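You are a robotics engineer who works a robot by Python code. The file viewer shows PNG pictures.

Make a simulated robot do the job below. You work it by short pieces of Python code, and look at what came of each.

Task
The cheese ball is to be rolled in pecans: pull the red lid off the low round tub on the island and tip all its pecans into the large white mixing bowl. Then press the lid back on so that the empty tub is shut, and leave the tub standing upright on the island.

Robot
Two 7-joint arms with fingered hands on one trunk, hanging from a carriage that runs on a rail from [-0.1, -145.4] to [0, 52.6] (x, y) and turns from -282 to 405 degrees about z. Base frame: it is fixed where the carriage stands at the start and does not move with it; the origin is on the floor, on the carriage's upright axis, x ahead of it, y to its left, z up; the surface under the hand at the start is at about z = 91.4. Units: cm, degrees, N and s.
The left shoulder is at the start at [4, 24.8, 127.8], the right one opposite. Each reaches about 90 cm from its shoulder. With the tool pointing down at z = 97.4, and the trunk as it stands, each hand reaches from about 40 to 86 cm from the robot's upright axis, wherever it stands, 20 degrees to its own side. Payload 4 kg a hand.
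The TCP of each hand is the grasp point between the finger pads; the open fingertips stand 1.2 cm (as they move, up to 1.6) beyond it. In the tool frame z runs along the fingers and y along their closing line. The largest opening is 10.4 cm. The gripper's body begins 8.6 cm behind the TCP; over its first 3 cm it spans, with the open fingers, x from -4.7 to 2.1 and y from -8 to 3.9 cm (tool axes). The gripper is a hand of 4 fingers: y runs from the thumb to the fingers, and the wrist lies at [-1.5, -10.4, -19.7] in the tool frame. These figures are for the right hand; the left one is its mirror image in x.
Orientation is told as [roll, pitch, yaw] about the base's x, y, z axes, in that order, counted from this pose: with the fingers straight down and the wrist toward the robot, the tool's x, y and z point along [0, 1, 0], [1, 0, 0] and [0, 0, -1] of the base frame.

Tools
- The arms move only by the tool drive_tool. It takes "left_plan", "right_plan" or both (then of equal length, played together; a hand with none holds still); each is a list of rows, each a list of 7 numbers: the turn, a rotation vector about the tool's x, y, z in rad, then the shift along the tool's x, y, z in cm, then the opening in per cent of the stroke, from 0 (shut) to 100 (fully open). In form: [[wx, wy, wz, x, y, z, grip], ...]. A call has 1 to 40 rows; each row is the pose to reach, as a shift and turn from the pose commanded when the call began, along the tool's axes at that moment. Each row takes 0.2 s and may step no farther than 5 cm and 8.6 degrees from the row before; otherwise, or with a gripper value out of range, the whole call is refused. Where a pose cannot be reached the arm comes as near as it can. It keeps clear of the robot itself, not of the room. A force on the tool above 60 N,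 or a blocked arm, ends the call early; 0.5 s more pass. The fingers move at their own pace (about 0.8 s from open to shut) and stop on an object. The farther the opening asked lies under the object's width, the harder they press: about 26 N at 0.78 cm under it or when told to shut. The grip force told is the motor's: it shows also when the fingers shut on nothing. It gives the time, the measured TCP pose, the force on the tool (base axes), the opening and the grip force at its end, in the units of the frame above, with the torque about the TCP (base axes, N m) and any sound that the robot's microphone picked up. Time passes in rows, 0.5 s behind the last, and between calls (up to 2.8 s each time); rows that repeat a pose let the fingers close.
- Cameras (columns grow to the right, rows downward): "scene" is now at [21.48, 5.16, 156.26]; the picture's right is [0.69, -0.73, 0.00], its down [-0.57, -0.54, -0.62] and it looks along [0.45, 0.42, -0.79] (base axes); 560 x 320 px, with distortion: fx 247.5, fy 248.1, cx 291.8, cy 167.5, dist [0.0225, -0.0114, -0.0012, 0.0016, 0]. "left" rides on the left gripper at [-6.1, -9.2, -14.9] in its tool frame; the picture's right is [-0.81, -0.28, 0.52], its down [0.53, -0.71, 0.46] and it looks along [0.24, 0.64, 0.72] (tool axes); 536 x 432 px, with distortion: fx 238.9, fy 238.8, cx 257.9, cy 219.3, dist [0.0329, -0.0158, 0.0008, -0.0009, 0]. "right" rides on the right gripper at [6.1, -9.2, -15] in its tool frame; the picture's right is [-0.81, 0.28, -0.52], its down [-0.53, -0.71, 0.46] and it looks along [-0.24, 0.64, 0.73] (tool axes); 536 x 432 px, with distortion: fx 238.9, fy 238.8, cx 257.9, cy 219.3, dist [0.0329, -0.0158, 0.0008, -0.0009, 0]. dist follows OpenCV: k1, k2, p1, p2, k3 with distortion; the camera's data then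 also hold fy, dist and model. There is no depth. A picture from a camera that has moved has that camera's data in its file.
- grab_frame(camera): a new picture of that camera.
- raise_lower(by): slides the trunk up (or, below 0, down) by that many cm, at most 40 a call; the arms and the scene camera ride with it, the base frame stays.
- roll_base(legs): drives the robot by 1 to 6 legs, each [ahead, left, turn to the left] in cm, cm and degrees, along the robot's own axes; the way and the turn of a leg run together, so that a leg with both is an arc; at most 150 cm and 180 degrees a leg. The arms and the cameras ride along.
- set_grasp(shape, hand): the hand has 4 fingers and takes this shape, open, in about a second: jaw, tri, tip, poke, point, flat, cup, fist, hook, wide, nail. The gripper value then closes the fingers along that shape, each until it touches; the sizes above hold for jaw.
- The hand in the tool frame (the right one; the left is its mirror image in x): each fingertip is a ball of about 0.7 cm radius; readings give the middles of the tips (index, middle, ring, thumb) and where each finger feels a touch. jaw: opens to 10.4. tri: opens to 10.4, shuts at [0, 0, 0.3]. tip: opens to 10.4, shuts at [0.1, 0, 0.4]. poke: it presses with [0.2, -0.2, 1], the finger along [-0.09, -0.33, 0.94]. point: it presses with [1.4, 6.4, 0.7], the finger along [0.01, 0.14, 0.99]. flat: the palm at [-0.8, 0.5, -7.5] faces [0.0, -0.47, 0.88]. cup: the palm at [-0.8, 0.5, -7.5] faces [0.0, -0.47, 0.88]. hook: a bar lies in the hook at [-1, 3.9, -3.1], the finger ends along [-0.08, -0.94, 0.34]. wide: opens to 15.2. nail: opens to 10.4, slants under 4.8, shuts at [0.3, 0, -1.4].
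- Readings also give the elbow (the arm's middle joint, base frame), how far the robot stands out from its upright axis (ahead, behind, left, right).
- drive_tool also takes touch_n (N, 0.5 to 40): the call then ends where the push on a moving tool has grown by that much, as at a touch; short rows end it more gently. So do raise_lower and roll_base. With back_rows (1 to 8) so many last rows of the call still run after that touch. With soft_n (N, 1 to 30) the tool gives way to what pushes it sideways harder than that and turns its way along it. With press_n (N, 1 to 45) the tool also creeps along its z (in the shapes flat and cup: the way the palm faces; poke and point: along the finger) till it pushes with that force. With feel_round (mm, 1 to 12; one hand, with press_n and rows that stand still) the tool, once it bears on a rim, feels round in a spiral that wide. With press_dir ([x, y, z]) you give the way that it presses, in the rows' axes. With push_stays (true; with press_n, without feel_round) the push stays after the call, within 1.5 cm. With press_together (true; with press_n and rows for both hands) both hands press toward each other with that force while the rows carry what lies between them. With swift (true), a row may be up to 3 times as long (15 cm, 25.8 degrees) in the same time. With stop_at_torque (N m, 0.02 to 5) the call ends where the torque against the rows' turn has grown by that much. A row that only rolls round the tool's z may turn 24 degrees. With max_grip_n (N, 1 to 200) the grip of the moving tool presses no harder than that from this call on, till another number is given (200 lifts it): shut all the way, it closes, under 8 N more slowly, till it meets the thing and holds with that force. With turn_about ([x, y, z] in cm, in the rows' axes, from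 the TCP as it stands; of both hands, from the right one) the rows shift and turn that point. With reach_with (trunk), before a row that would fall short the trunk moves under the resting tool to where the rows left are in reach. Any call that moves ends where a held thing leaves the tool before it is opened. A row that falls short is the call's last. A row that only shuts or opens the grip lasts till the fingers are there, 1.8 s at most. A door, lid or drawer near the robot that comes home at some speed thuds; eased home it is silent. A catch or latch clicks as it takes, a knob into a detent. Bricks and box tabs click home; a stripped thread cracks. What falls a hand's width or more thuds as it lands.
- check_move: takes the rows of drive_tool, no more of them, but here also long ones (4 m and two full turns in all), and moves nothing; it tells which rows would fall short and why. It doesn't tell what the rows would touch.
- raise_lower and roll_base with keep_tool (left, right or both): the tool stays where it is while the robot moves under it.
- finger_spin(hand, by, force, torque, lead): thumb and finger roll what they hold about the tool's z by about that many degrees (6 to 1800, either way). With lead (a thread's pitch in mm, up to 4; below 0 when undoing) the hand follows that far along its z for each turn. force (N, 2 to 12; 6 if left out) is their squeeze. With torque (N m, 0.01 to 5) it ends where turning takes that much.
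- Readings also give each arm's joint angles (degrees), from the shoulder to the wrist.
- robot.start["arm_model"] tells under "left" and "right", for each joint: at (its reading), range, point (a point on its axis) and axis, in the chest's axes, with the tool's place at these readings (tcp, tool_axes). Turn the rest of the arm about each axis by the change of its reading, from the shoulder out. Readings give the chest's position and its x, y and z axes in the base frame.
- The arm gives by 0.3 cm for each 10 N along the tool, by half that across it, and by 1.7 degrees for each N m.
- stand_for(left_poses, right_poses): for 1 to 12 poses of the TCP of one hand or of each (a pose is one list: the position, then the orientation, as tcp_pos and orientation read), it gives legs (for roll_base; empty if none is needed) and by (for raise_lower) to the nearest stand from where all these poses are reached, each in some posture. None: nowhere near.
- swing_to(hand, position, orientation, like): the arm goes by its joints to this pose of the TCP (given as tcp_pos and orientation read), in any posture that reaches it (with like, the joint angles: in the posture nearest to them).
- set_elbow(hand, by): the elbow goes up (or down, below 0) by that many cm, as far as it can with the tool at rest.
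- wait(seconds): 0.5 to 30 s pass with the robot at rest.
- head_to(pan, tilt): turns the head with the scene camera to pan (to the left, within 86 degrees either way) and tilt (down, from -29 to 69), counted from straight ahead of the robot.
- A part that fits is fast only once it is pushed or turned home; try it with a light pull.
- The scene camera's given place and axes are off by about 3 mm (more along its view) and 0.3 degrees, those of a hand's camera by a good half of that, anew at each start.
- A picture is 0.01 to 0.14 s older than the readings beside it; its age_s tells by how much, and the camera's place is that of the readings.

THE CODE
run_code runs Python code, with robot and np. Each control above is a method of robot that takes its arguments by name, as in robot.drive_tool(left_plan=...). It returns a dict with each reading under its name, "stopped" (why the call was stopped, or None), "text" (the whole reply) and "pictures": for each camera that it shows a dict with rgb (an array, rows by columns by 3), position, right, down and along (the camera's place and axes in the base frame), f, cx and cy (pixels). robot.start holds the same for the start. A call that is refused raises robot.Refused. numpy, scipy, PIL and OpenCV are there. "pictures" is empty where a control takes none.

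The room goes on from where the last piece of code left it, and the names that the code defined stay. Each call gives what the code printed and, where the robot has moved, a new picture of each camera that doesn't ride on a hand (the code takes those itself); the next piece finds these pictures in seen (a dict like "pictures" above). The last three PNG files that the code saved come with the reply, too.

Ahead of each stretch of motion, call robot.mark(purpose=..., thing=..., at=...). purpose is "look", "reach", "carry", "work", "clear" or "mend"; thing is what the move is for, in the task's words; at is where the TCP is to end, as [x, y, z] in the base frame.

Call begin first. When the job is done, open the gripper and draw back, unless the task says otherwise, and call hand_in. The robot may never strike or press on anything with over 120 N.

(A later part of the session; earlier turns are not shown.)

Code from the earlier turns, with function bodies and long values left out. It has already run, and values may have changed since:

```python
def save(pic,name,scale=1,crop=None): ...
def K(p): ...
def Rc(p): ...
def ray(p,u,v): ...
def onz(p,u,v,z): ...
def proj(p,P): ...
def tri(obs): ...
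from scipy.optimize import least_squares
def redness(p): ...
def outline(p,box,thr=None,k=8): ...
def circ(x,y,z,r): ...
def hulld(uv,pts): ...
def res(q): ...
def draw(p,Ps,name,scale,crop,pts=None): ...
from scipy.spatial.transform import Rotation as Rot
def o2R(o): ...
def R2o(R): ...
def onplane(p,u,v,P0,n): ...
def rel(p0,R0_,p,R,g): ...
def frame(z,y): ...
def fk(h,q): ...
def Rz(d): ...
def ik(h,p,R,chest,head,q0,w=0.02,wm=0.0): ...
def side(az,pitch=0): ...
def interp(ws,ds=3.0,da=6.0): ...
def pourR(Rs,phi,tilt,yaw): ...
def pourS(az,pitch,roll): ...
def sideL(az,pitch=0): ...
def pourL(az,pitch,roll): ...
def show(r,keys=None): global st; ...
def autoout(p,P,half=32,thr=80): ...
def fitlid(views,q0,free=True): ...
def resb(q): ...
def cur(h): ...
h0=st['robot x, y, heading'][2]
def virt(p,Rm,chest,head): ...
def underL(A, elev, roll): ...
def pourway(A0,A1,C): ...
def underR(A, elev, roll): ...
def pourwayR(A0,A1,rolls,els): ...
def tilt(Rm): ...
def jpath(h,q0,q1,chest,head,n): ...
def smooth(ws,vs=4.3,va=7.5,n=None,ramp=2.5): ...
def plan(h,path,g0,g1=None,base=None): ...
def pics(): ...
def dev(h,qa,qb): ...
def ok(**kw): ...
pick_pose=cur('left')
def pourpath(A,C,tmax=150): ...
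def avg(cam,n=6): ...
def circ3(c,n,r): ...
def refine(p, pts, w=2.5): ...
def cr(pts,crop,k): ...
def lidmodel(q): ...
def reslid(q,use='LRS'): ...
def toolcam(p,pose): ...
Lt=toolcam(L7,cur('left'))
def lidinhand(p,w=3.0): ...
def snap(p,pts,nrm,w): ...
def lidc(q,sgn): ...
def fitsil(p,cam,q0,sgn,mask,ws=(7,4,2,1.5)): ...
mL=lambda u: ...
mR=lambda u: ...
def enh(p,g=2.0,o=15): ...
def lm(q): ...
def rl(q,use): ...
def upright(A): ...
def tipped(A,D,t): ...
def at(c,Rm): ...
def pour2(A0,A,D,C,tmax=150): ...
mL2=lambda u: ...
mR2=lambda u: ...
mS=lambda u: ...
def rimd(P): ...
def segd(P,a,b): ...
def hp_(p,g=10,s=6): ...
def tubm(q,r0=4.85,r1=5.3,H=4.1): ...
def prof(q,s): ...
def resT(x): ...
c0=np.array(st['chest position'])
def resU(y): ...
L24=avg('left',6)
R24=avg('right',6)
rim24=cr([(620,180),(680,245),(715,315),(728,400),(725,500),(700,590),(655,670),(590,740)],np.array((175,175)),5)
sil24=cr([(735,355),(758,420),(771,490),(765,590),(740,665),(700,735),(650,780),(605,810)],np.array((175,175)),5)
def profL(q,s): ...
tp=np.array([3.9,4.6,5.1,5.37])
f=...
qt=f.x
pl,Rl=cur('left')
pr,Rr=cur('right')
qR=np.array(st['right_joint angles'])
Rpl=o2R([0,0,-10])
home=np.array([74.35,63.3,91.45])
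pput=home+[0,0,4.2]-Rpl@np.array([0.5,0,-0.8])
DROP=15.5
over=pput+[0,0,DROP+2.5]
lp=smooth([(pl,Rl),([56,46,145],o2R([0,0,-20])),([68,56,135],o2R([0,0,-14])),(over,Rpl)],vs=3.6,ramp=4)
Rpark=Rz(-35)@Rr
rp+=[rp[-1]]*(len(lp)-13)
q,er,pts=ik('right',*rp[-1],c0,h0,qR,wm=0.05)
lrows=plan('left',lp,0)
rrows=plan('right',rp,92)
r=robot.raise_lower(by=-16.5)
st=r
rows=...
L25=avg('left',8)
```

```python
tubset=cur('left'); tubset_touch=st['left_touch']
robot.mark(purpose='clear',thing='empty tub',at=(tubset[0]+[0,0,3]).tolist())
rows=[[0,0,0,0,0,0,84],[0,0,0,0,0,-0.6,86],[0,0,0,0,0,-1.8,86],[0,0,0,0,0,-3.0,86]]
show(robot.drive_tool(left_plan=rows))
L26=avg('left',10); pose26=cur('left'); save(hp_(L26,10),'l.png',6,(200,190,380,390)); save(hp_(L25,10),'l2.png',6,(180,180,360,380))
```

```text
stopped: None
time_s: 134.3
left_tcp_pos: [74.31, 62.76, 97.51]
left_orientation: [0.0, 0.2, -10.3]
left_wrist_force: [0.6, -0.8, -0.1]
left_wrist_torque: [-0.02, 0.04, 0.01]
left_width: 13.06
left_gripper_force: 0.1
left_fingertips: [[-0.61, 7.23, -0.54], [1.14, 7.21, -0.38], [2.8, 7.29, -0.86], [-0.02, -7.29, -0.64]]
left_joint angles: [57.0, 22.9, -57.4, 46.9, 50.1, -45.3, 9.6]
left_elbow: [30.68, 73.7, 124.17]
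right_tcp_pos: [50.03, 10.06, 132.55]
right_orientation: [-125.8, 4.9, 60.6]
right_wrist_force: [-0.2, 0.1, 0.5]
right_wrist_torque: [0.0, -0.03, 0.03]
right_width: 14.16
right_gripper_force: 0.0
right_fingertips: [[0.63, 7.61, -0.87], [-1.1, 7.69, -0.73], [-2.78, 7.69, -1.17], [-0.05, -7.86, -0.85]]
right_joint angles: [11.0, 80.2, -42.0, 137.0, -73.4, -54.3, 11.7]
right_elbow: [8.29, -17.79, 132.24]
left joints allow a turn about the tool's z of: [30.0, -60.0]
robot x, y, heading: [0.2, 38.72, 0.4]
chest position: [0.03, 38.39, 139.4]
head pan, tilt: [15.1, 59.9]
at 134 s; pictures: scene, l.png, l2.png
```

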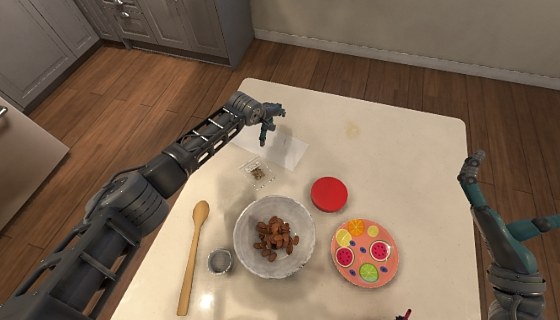

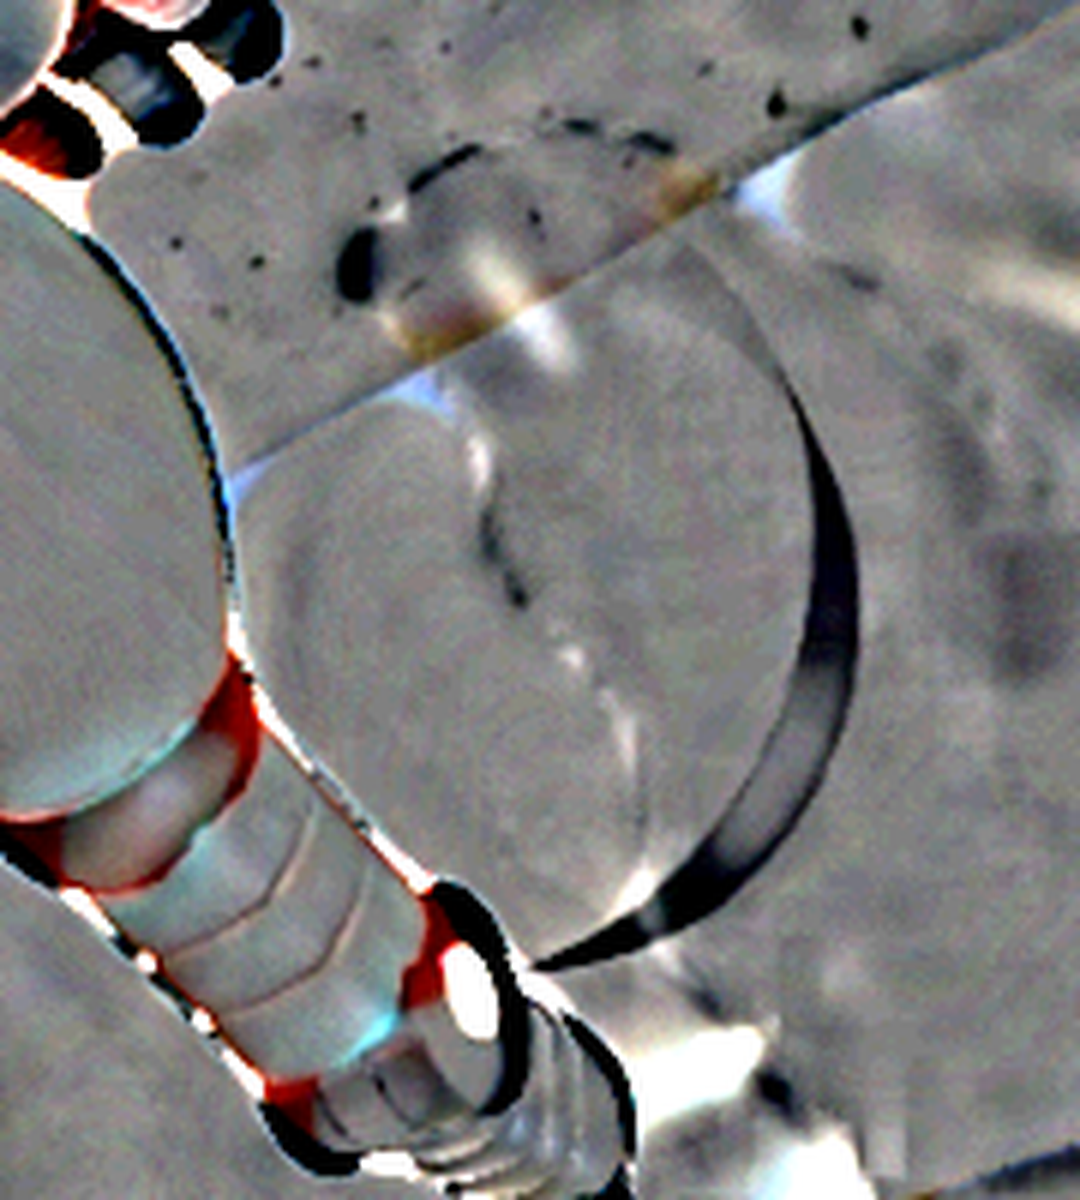

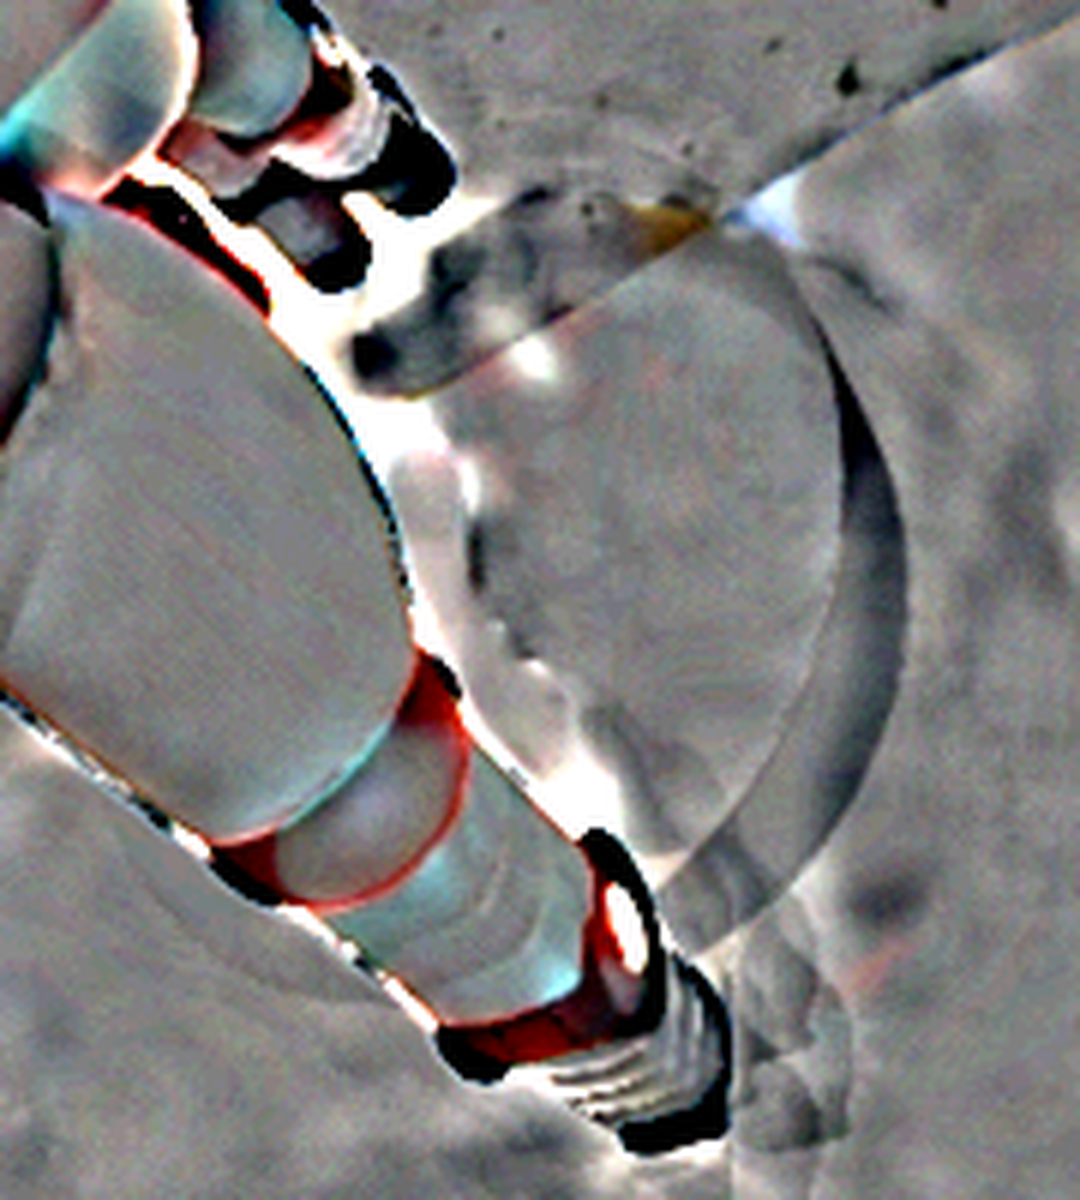

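```python
r25=refine(L25,cr([(790,265),(820,335),(838,410),(843,490),(835,580),(812,665),(775,750),(725,820),(670,878)],np.array((180,180)),6),0.8)
r25b=cr([(160,880),(215,940),(270,977),(330,997),(380,1002)],np.array((180,180)),6)
r26=refine(L26,cr([(700,255),(745,312),(780,380),(803,450),(813,530),(809,610),(793,690),(760,770),(715,835),(660,888),(600,930),(550,957)],np.array((200,190)),6),0.8)
def fitrim(p,pts,r=None):
    f=least_squares(lambda q:hulld(proj(p,circ(q[0],q[1],q[2],r if r else q[3])),pts),[74.5,63.2,95.3,5.35][:3 if r else 4]); return f.x.round(2),round(f.fun.std(),2)
for r_ in (5.3,5.37,5.45): print(r_,fitrim(L25,np.r_[r25,r25b],r_),fitrim(L26,r26,r_))
print('touch',[ (tubset[0]+tubset[1]@np.array(t)).round(2) for t in tubset_touch if t])
print('start lid by the same camera',pick_pose[0]+pick_pose[1]@np.array([0.51,0.04,-0.55]))
```

```text
5.3 (array([74.61, 63.09, 95.58]), np.float64(0.31)) (array([74.01, 63.21, 95.73]), np.float64(0.17))
5.37 (array([74.75, 63.16, 95.4 ]), np.float64(0.31)) (array([74.14, 63.27, 95.51]), np.float64(0.17))
5.45 (array([74.9 , 63.23, 95.19]), np.float64(0.31)) (array([74.28, 63.35, 95.26]), np.float64(0.17))
touch [array([79.56, 61.2 , 95.24]), array([79.87, 62.89, 94.14]), array([69.17, 63.55, 95.39])]
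start lid by the same camera [74.38 63.28 95.81]
at 134 s; pictures: none, as the robot has not moved
```

```python
for a,b in (((848,78),(776,103)),((938,3),(860,27)),((772,45),(706,68)),((587,210),(535,217))):
    pa=cr([a],np.array((180,180)),6)[0]; pb=cr([b],np.array((200,190)),6)[0]
    print(onz(L25,*pa,91.45),onz(L26,*pb,91.45))
s25=cr([(850,385),(885,460),(905,550),(903,650),(880,745),(835,835),(775,900),(710,950)],np.array((180,180)),6)
s26=cr([(825,455),(850,520),(860,600),(852,690),(825,775),(775,850),(715,908),(640,950),(590,965)],np.array((200,190)),6)
def wprof(q,s): return [circ(q[0],q[1],q[2],s[3]),circ(q[0],q[1],q[2]-s[0]+1,s[2]),circ(q[0],q[1],q[2]-s[0]+.3,s[1]*.4+s[2]*.6),circ(q[0],q[1],q[2]-s[0],s[1])]
def rr(v):
    s=v[5:9]; qa=[v[0],v[1],v[4]];qb_=[v[2],v[3],v[4]]
    return np.r_[hulld(proj(L25,wprof(qa,s)[0]),np.r_[r25,r25b]),hulld(proj(L25,np.vstack(wprof(qa,s))),s25),hulld(proj(L26,wprof(qb_,s)[0]),r26),hulld(proj(L26,np.vstack(wprof(qb_,s))),s26),(s-tp)*2,(v[4]-95.35)*5]
f=least_squares(rr,np.r_[74.7,63.2,74.2,63.2,95.4,tp]); print(f.x,f.fun.std())
draw(hp_(L26,10),[wprof([f.x[2],f.x[3],f.x[4]],f.x[5:])[0],circ(f.x[0],f.x[1],f.x[4],f.x[8])[::2]],'l.png',6,(200,190,380,390))
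```

```text
[78.59 55.08 91.45] [78.44 55.17 91.45]
[78.57 53.34 91.45] [78.53 53.3  91.45]
[80.11 55.49 91.45] [79.96 55.55 91.45]
[80.02 59.51 91.45] [79.9  59.56 91.45]
[74.75 63.18 74.18 63.29 95.35  4.31  4.58  5.05  5.37] 0.33095373871809397
at 134 s; pictures: l.png
```

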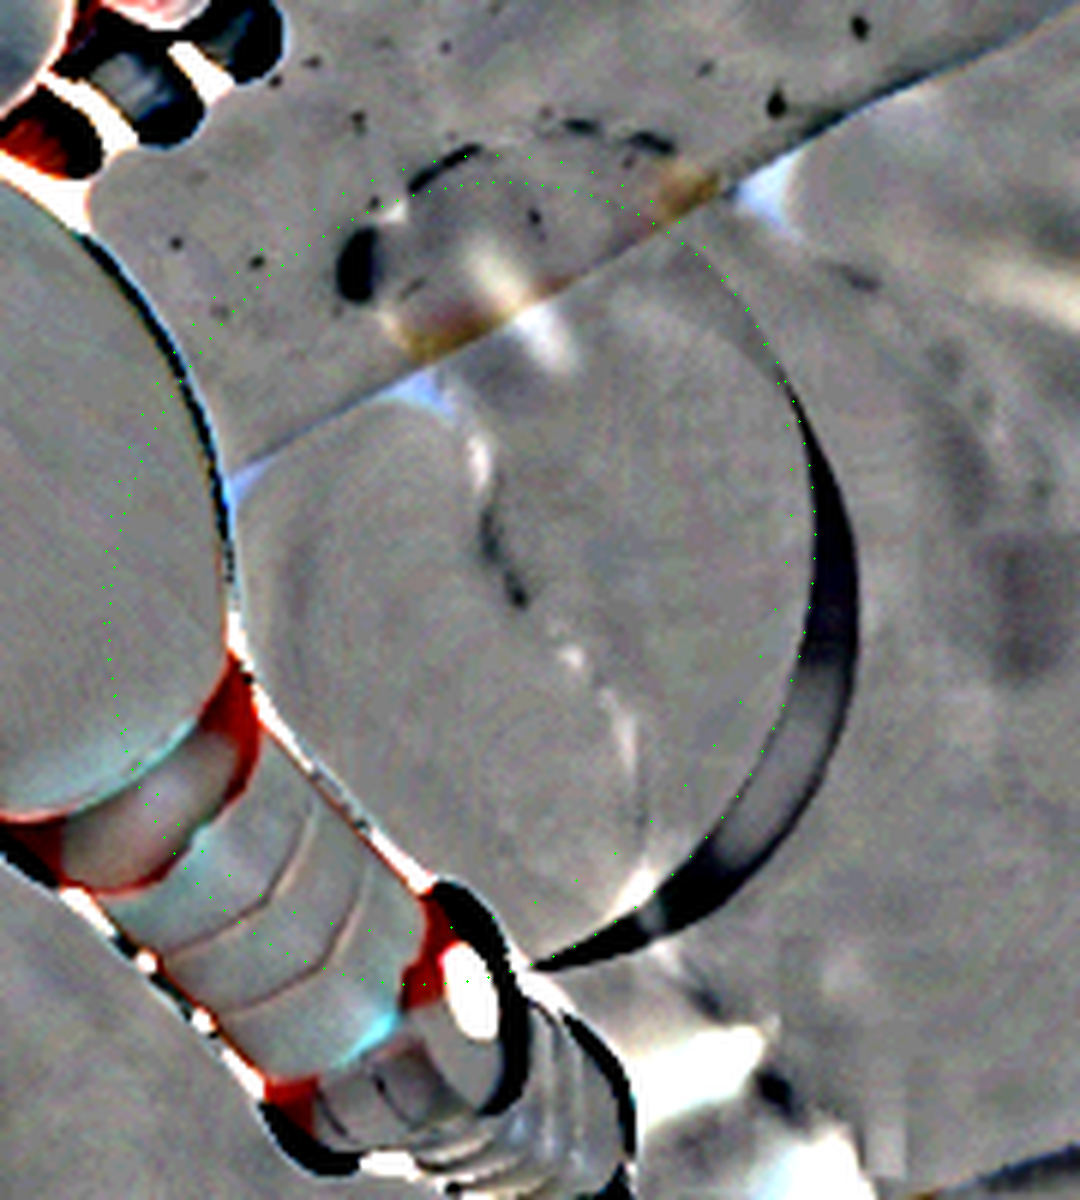

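```python
tubw=np.array([74.2,63.28,95.38])
pl,Rl=cur('left'); Rp=o2R([0,0,-20])
ol=outline(seen['scene'],(300,170,358,222),80)[::4]
fl=least_squares(lambda q:hulld(proj(seen['scene'],np.r_[circ(q[0],q[1],93.9,5.85),circ(q[0],q[1],91.45,5.85)]),ol),[57.6,38.4]); print('lid by scene',fl.x)
hov=np.array([57.4,38.55,93.94+2.6])-Rp[:,0]*0.45
lp=smooth([(pl,Rl),([70,56,100],o2R([0,0,-12])),([60.5,43,99.5],o2R([0,0,-18])),(hov,Rp)],vs=4.0,ramp=3)
rows=plan('left',lp,86,90)
if ok(left_plan=rows):
    robot.mark(purpose='reach',thing='red lid',at=(hov-[0,0,3.5]).tolist())
    show(robot.drive_tool(left_plan=rows))
L27=avg('left',3); pl,Rl=cur('left')
qa,e,s=fitsil(L27,Lt,np.r_[Rl.T@(np.array([57.4,38.55,93.94])-pl),0,0],1,mL2); wa=pl+Rl@qa[:3]; print('lid',wa,np.degrees(qa[3:]),s,len(e))
draw(dict(Lt,rgb=L27['rgb']),lidc(qa,1),'l.png',4,(190,185,410,410),e)
```

```text
lid by scene [57.94 37.81]
stopped: None
time_s: 136.8
left_tcp_pos: [57.33, 37.96, 96.77]
left_orientation: [0.2, 0.0, -19.7]
left_wrist_force: [-0.3, 0.4, 0.1]
left_wrist_torque: [-0.02, -0.02, -0.02]
left_width: 13.48
left_gripper_force: 0.0
left_fingertips: [[-0.61, 7.48, -0.79], [1.17, 7.5, -0.62], [2.71, 7.57, -1.11], [0.07, -7.46, -0.82]]
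left_joint angles: [45.4, 18.8, -67.6, 85.7, 23.3, -62.4, 43.7]
left_elbow: [27.07, 71.29, 117.83]
right_tcp_pos: [50.01, 10.05, 132.54]
right_orientation: [-125.8, 4.9, 60.6]
right_wrist_force: [0.1, -0.7, 0.4]
right_wrist_torque: [0.05, -0.01, 0.02]
right_width: 14.16
right_gripper_force: 0.1
right_fingertips: [[0.63, 7.61, -0.87], [-1.1, 7.69, -0.73], [-2.78, 7.69, -1.17], [-0.05, -7.86, -0.85]]
right_joint angles: [11.0, 80.3, -41.9, 137.0, -73.3, -54.3, 11.7]
right_elbow: [8.29, -17.79, 132.24]
left joints allow a turn about the tool's z of: [110.0, -110.0]
robot x, y, heading: [0.2, 38.72, 0.4]
chest position: [0.01, 38.38, 139.36]
head pan, tilt: [15.1, 59.9]
lid [57.55 38.47 94.04] [-0.11 -0.07] 0.18273146365220894 69
at 137 s; pictures: scene, l.png
```

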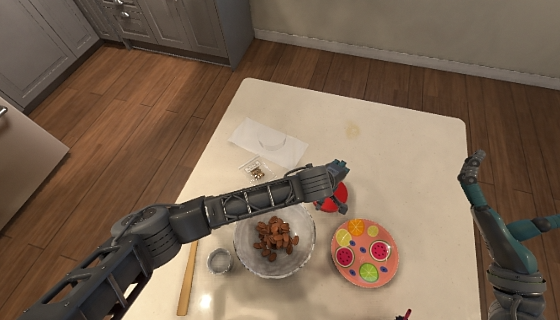

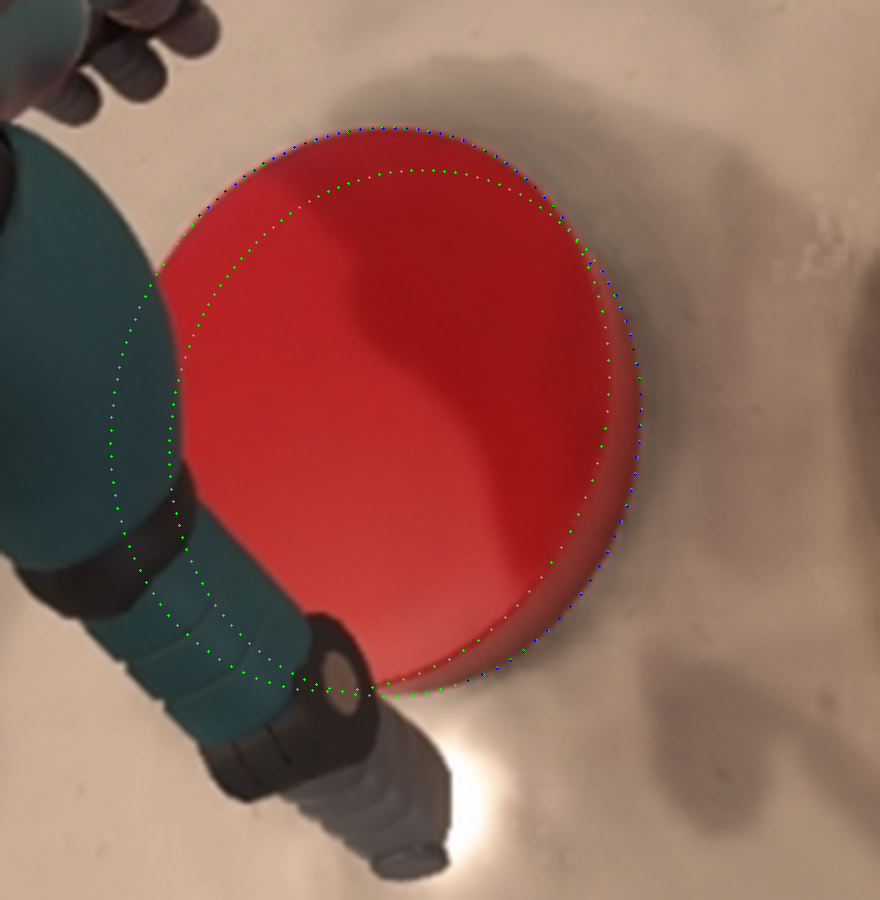

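```python
pg4=np.array([57.55,38.47,93.98])-Rp@np.array([0.45,0.05,-0.88])
lp=smooth([(pl,Rl),(pg4,Rp)],vs=1.3)
rows=plan('left',lp,88,84); rows+=[rows[-1][:6]+[79],rows[-1][:6]+[0],rows[-1][:6]+[0],rows[-1][:6]+[0]]
if ok(left_plan=rows):
    r=robot.drive_tool(left_plan=rows,max_grip_n=11); st=r; print(r['stopped'],r['left_tcp_pos'],r['left_gripper_force'],r['left_touch'],r['left_wrist_force'])
    L28=avg('left',2); ql,e,s=fitsil(L28,Lt,[.4,0,-.9,0,0],1,mL); print('lid in hand',ql[:3],np.degrees(ql[3:]),s)
    tch=r['left_touch']
    if r['stopped'] is None and tch[3] is not None and sum(t is not None for t in tch)>=3 and ql[2]<-0.6:
        pl,Rl=cur('left'); hov=tubw+[0,0,2.5+2.45]-Rpl@ql[:3]
        lp=smooth([(pl,Rl),(pl+[0.6,0.8,4.5],Rl),([64,49,101.5],o2R([0,0,-15])),(hov,Rpl)],vs=3.6,ramp=4)
        rows=plan('left',lp,0)
        if ok(left_plan=rows):
            robot.mark(purpose='carry',thing='red lid, onto the tub',at=(hov-[0,0,4.2]).tolist())
            show(robot.drive_tool(left_plan=rows))
L29=avg('left',10); save(hp_(L29,8),'l.png',6,(220,215,400,415)); save(L29,'l2.png',4,(175,175,415,415))
```

```text
None [57.26, 38.19, 92.86] 10.8 [[-0.56, 5.84, -0.8], [1.07, 5.81, 0.38], [2.67, 5.52, -0.72], [-0.13, -5.79, -0.82]] [-0.6, -0.4, 1.3]
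lid in hand [ 0.34 -0.22 -1.02] [ 0.06 -0.16] 0.12990116801347612
stopped: None
time_s: 143.3
left_tcp_pos: [74.33, 62.87, 99.32]
left_orientation: [-0.1, 0.3, -10.0]
left_wrist_force: [-0.5, -0.6, 0.2]
left_wrist_torque: [0.02, -0.01, 0.01]
left_width: 11.55
left_gripper_force: 10.7
left_fingertips: [[-0.6, 6.38, -0.19], [1.01, 6.19, 0.42], [2.7, 5.87, 0.08], [-0.08, -6.38, -0.08]]
left_touch: [[-0.57, 5.94, -0.73], [0.98, 5.79, 0.4], [2.61, 5.61, -0.42], [-0.08, -5.77, -0.8]]
left_joint angles: [57.3, 23.8, -55.8, 49.6, 49.0, -48.0, 10.5]
left_elbow: [30.51, 74.53, 124.17]
right_tcp_pos: [50.02, 10.05, 132.54]
right_orientation: [-125.8, 4.9, 60.6]
right_wrist_force: [-0.3, -0.5, 0.4]
right_wrist_torque: [0.04, 0.01, -0.01]
right_width: 14.16
right_gripper_force: 0.0
right_fingertips: [[0.63, 7.61, -0.87], [-1.1, 7.69, -0.73], [-2.78, 7.69, -1.17], [-0.05, -7.86, -0.85]]
right_joint angles: [10.9, 80.1, -42.0, 136.9, -73.5, -54.3, 11.8]
right_elbow: [8.29, -17.79, 132.24]
left joints allow a turn about the tool's z of: [30.0, -70.0]
robot x, y, heading: [0.2, 38.72, 0.4]
chest position: [0.23, 38.49, 139.45]
head pan, tilt: [15.1, 59.9]
at 143 s; pictures: scene, l.png, l2.png
```

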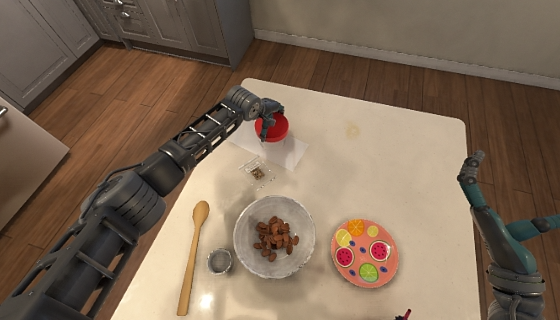

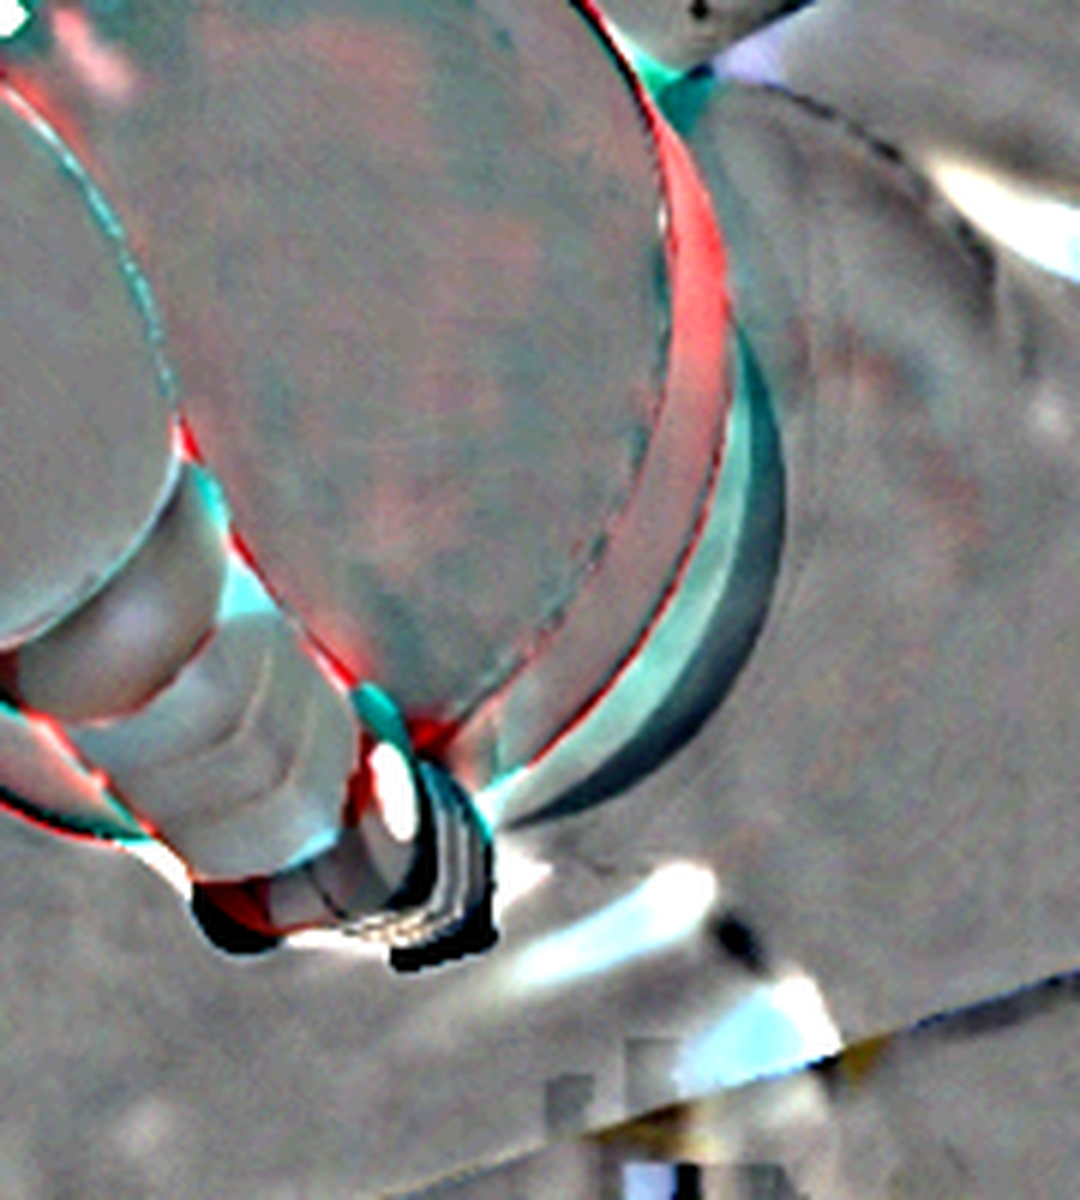

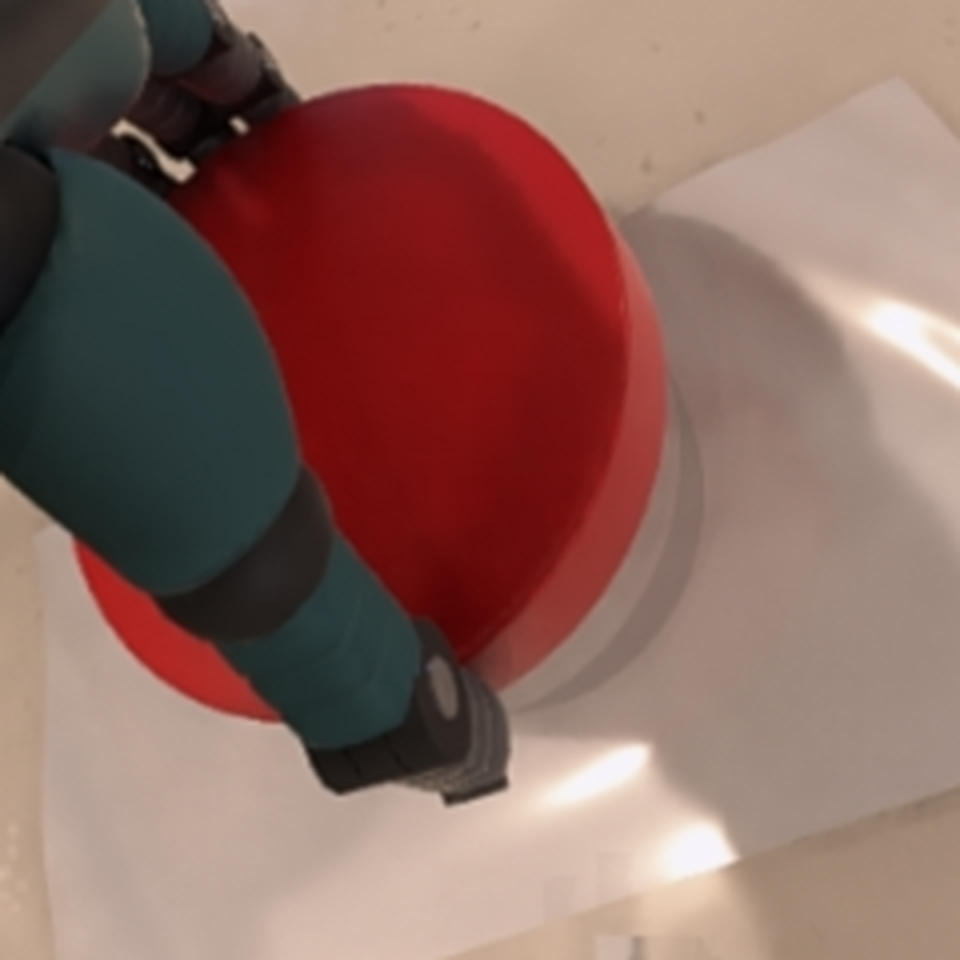

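```python
pl,Rl=cur('left')
r29=refine(L29,cr([(745,380),(748,450),(740,530),(718,600),(685,670),(640,735),(590,780),(540,812)],np.array((220,215)),6),0.8)
s29=refine(L29,cr([(770,400),(785,480),(782,560),(762,635),(722,710),(665,765),(600,803)],np.array((220,215)),6),0.8)
sp=np.array([4.31,4.58,5.05,5.37])
f=least_squares(lambda q:np.r_[hulld(proj(L29,wprof([q[0],q[1],95.36],sp)[0]),r29),hulld(proj(L29,np.vstack(wprof([q[0],q[1],95.36],sp))),s29)],[74.2,63.3]); print('tub',f.x,f.fun.std())
tub29=f.x
ql,e,s=fitsil(L29,Lt,ql,1,mL); lw=pl+Rl@ql[:3]; nlw=-Rl@np.r_[ql[3:],1]; print('lid top',lw,'tilt',np.degrees(nlw[:2]),'in hand',ql[:3],np.degrees(ql[3:]),s)
print(fitrim(L29,r29,5.37))
```

```text
tub [74.24 63.19] 0.16610641735406168
lid top [ 74.3   63.15 100.18] tilt [-0.34 -1.09] in hand [ 0.27 -0.08 -0.86] [1.23 0.45] 0.215201799922881
(array([74.23, 63.19, 95.4 ]), np.float64(0.1))
at 143 s; pictures: none, as the robot has not moved
```

```python
nL=np.r_[ql[3:],1];nL/=np.linalg.norm(nL); Sk=ql[:3]+nL*2.45
ev=Rl[:,1].copy();ev[2]=0;ev/=np.linalg.norm(ev); axv=np.cross([0,0,1.],ev)
w=Rl@nL; a_=np.cross(w,[0,0,-1.]); Rlev=Rot.from_rotvec(a_*0.6).as_matrix()@Rl
def lidpose(d,dz,t):
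    Rm=Rot.from_rotvec(axv*np.radians(t)).as_matrix()@Rlev; return (np.r_[tub29,95.38+dz]+ev*d-Rm@Sk,Rm)
seq=[(0.1,1.9,1.5),(0.3,1.3,4),(0.42,0.7,5.7),(0.42,0.25,6),(0.15,0.2,6),(-0.13,0.18,6),(-0.15,0.0,4),(-0.13,-0.25,1.7),(-0.1,-0.55,0),(-0.08,-0.9,0),(-0.08,-1.2,0),(-0.08,-1.45,0),(-0.08,-1.65,0),(-0.08,-1.85,0),(-0.08,-2.05,0)]
rows=plan('left',[lidpose(*s) for s in seq],0)
if ok(left_plan=rows):
    robot.mark(purpose='carry',thing='red lid, onto the tub',at=lidpose(*seq[-2])[0].tolist())
    show(robot.drive_tool(left_plan=rows,touch_n=4))
L30=avg('left',6); pl,Rl=cur('left'); q30,e,s=fitsil(L30,Lt,ql,1,mL); print('lid top',pl+Rl@q30[:3],'tilt',np.degrees((-Rl@np.r_[q30[3:],1])[:2]),'in hand',q30[:3])
save(hp_(L30,8),'l.png',4,(175,175,415,415)); save(L30,'l2.png',4,(175,175,415,415))
```

```text
stopped: stopped in row 10 (left hand): the force on the tool changed by as much as was asked; the commanded pose now lies on the row's line, as far along as the tool got
time_s: 146.0
left_tcp_pos: [74.25, 62.9, 96.91]
left_orientation: [-0.6, 0.8, -9.7]
left_wrist_force: [1.1, 0.6, 0.9]
left_wrist_torque: [0.04, 0.1, 0.0]
left_width: 11.41
left_gripper_force: 10.9
left_fingertips: [[-0.6, 6.38, -0.19], [1.01, 6.19, 0.42], [2.73, 5.89, 0.11], [0.01, -6.48, -0.08]]
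left_touch: [[-0.59, 5.89, -0.53], [1.03, 5.81, 0.39], [2.65, 5.38, -0.56], [-0.09, -5.86, -0.9]]
left_joint angles: [56.4, 21.5, -55.2, 44.4, 49.9, -45.5, 7.9]
left_elbow: [30.71, 72.76, 124.19]
right_tcp_pos: [50.04, 10.05, 132.54]
right_orientation: [-125.8, 4.9, 60.6]
right_wrist_force: [-0.3, 0.4, -1.3]
right_wrist_torque: [0.0, 0.02, 0.0]
right_width: 14.16
right_gripper_force: 0.1
right_fingertips: [[0.63, 7.61, -0.87], [-1.1, 7.69, -0.73], [-2.78, 7.69, -1.17], [-0.05, -7.86, -0.85]]
right_joint angles: [10.9, 80.1, -42.1, 136.9, -73.5, -54.3, 11.8]
right_elbow: [8.29, -17.79, 132.24]
left joints allow a turn about the tool's z of: [20.0, -60.0]
robot x, y, heading: [0.2, 38.72, 0.4]
chest position: [0.25, 38.5, 139.44]
head pan, tilt: [15.1, 59.9]
stopped in row 10 (left hand): the force on the tool changed by as much as was asked; the commanded pose now lies on the row's line, as far along as the tool got
lid top [74.21 63.16 97.79] tilt [ 0.34 -1.21] in hand [ 0.24 -0.1  -0.88]
at 146 s; pictures: scene, l.png, l2.png
```

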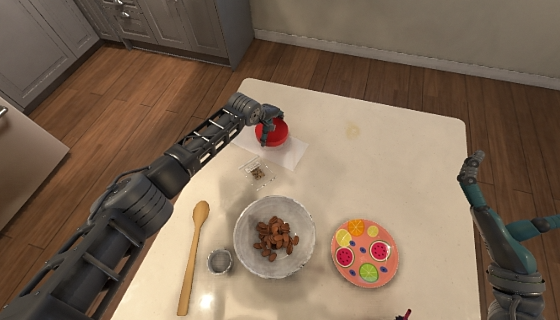

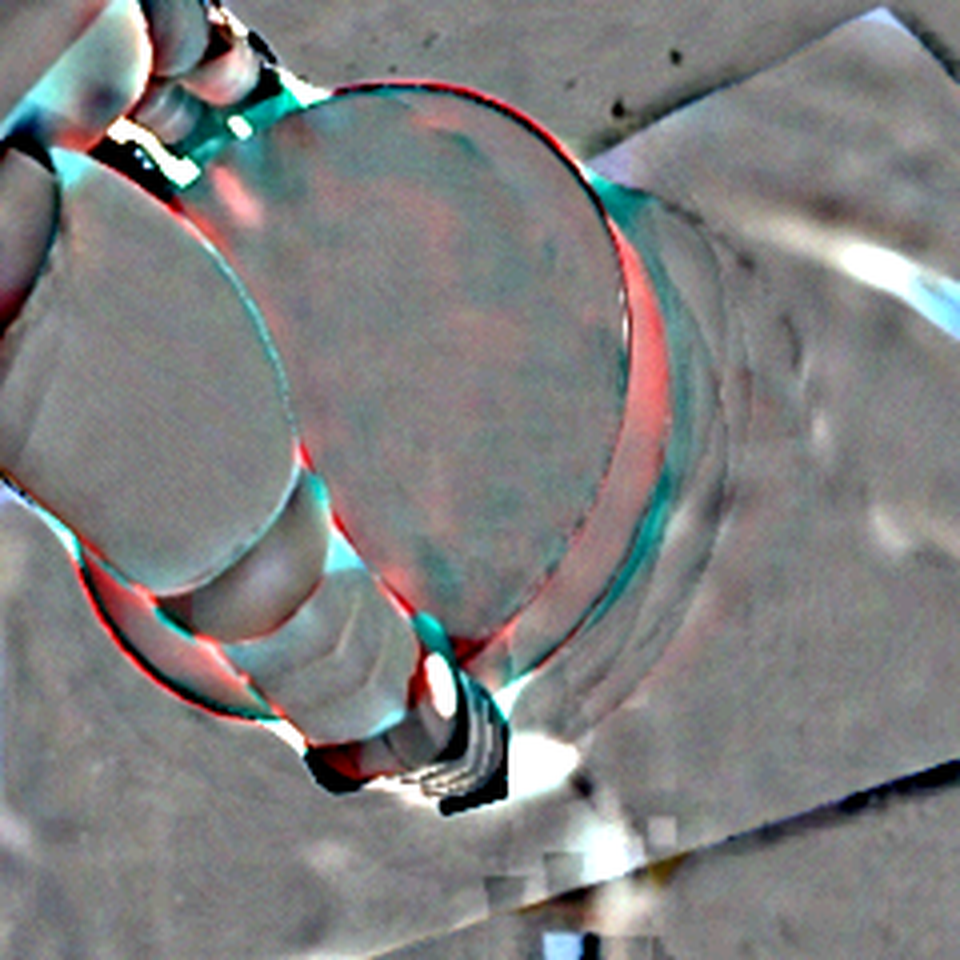

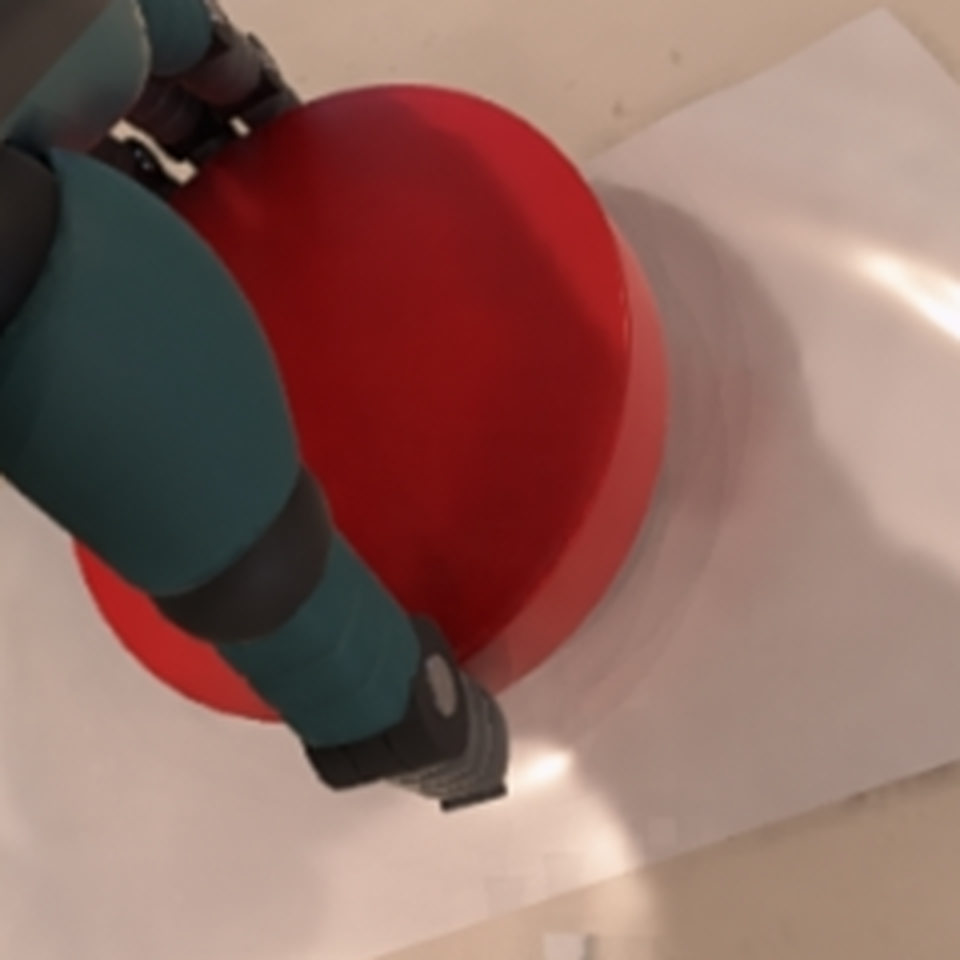

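```python
L30=avg('left',16); S30=avg('scene',12)
g=L30['rgb'].astype(float)[...,1]; im=np.clip((g-85)*5,0,255).astype(np.uint8); G=dict(L30,rgb=np.dstack([im]*3))
crop=(290,270,365,365)
save(G,'l.png',12,crop); draw(G,wprof([tub29[0],tub29[1],95.36],sp)[1:],'l2.png',12,crop)
save(hp_(S30,6),'s.png',16,(245,110,305,165))
```

```text
at 146 s; pictures: l.png, l2.png, s.png
```

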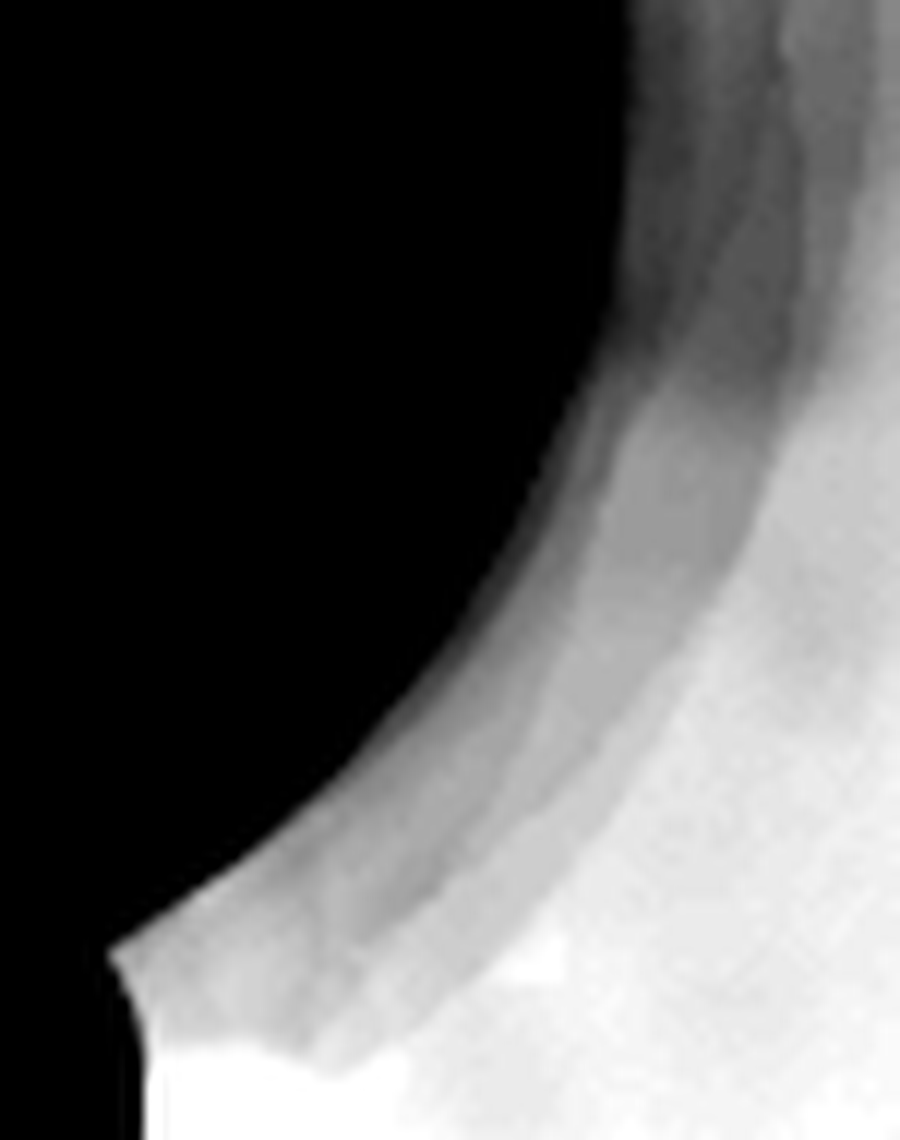

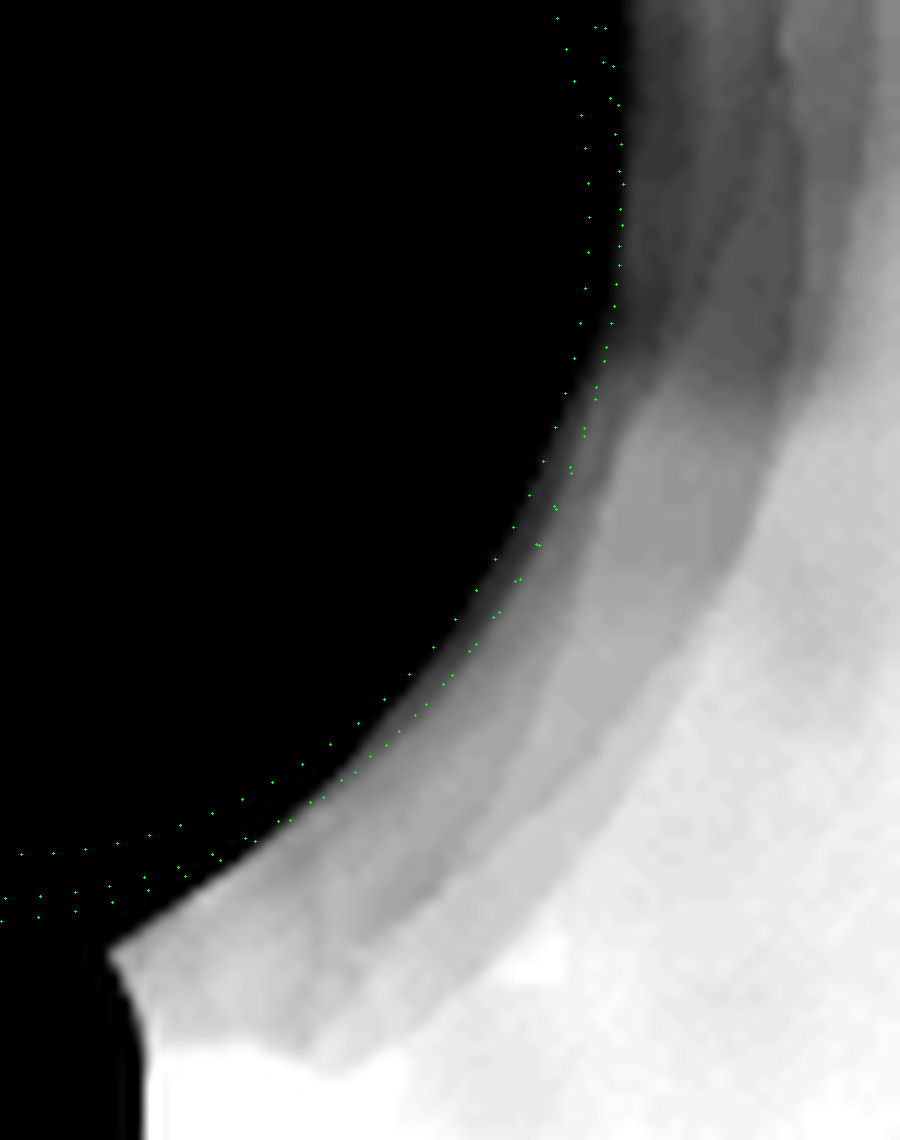

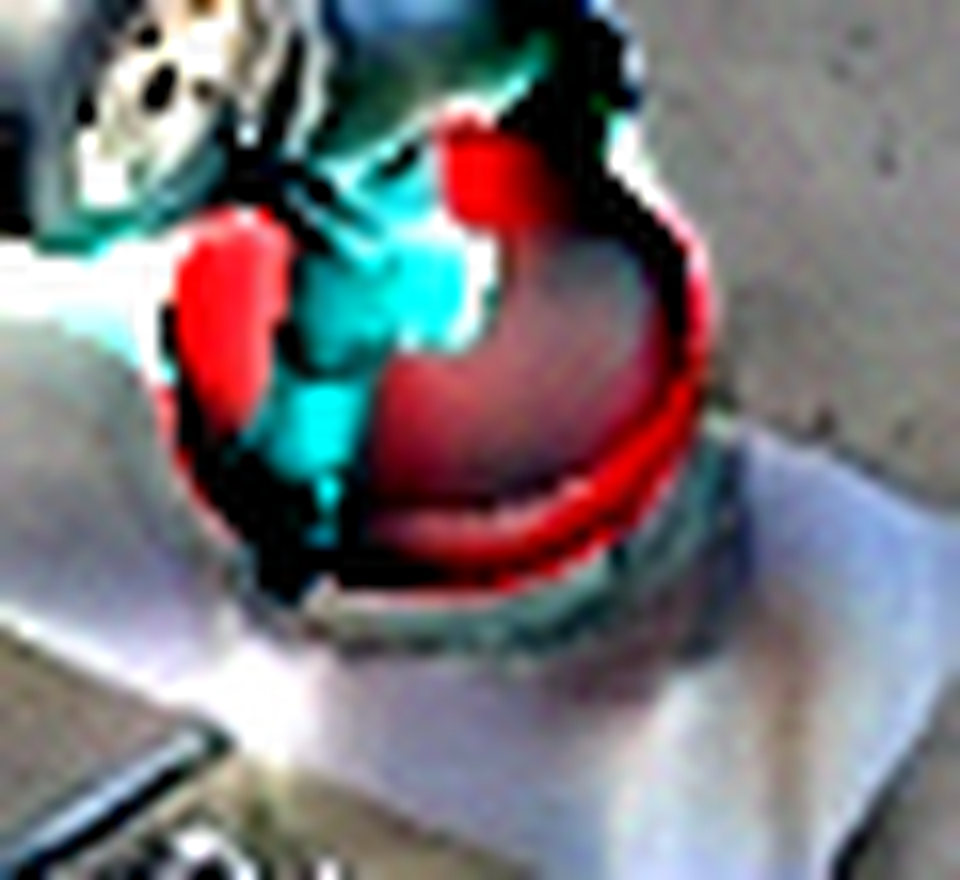

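```python
pl,Rl=cur('left'); ql=q30
nL=np.r_[ql[3:],1];nL/=np.linalg.norm(nL); Sk=ql[:3]+nL*2.45
w=Rl@nL; a_=np.cross(w,[0,0,-1.]); Rlev=Rot.from_rotvec(a_*0.8).as_matrix()@Rl; print(R2o(Rlev))
seq=[(0.05,0.3,2),(0.2,0.35,5),(0.2,0.2,6.5),(-0.05,0.18,6.5),(-0.35,0.18,6.5),(-0.62,0.18,6.5),(-0.78,0.18,6.5),(-0.78,0.05,4.5),(-0.78,-0.12,2.7),(-0.77,-0.32,1),(-0.74,-0.6,0),(-0.72,-0.9,0),(-0.72,-1.2,0),(-0.72,-1.45,0),(-0.72,-1.65,0),(-0.72,-1.85,0),(-0.72,-2.05,0)]
rows=plan('left',[lidpose(*s) for s in seq],0)
if ok(left_plan=rows):
    robot.mark(purpose='mend',thing='red lid, centred on the tub',at=lidpose(*seq[-2])[0].tolist())
    show(robot.drive_tool(left_plan=rows,touch_n=4))
L31=avg('left',8); pl,Rl=cur('left'); q31,e,s=fitsil(L31,Lt,ql,1,mL); print('lid top',pl+Rl@q31[:3],'tilt',np.degrees((-Rl@np.r_[q31[3:],1])[:2]),'in hand',q31[:3])
save(L31,'l2.png',4,(175,175,415,415))
```

```text
[-1.51  0.37 -9.71]
stopped: None
time_s: 149.7
left_tcp_pos: [73.56, 63.11, 94.95]
left_orientation: [-1.6, -0.5, -9.7]
left_wrist_force: [0.3, 0.5, 1.5]
left_wrist_torque: [0.0, -0.07, 0.01]
left_width: 11.51
left_gripper_force: 11.1
left_fingertips: [[-0.6, 6.38, -0.19], [1.08, 6.26, 0.4], [2.66, 5.76, 0.11], [-0.18, -6.33, -0.14]]
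left_touch: [[-0.59, 5.9, -0.56], [0.95, 5.81, 0.32], [2.63, 5.36, -0.63], [-0.05, -5.79, -0.92]]
left_joint angles: [53.6, 22.1, -54.2, 45.3, 49.6, -42.3, 7.8]
left_elbow: [29.85, 73.47, 122.81]
right_tcp_pos: [50.04, 10.06, 132.56]
right_orientation: [-125.8, 4.9, 60.6]
right_wrist_force: [0.0, 0.1, -0.7]
right_wrist_torque: [0.0, 0.02, 0.03]
right_width: 14.16
right_gripper_force: 0.1
right_fingertips: [[0.63, 7.61, -0.87], [-1.1, 7.69, -0.73], [-2.78, 7.69, -1.17], [-0.05, -7.86, -0.85]]
right_joint angles: [10.9, 80.1, -42.1, 136.9, -73.5, -54.3, 11.8]
right_elbow: [8.29, -17.79, 132.24]
left joints allow a turn about the tool's z of: [20.0, -60.0]
robot x, y, heading: [0.2, 38.72, 0.4]
chest position: [0.25, 38.5, 139.45]
head pan, tilt: [15.1, 59.9]
lid top [73.5  63.36 95.89] tilt [-0.04 -0.15] in hand [ 0.21 -0.1  -0.95]
at 150 s; pictures: scene, l2.png
```

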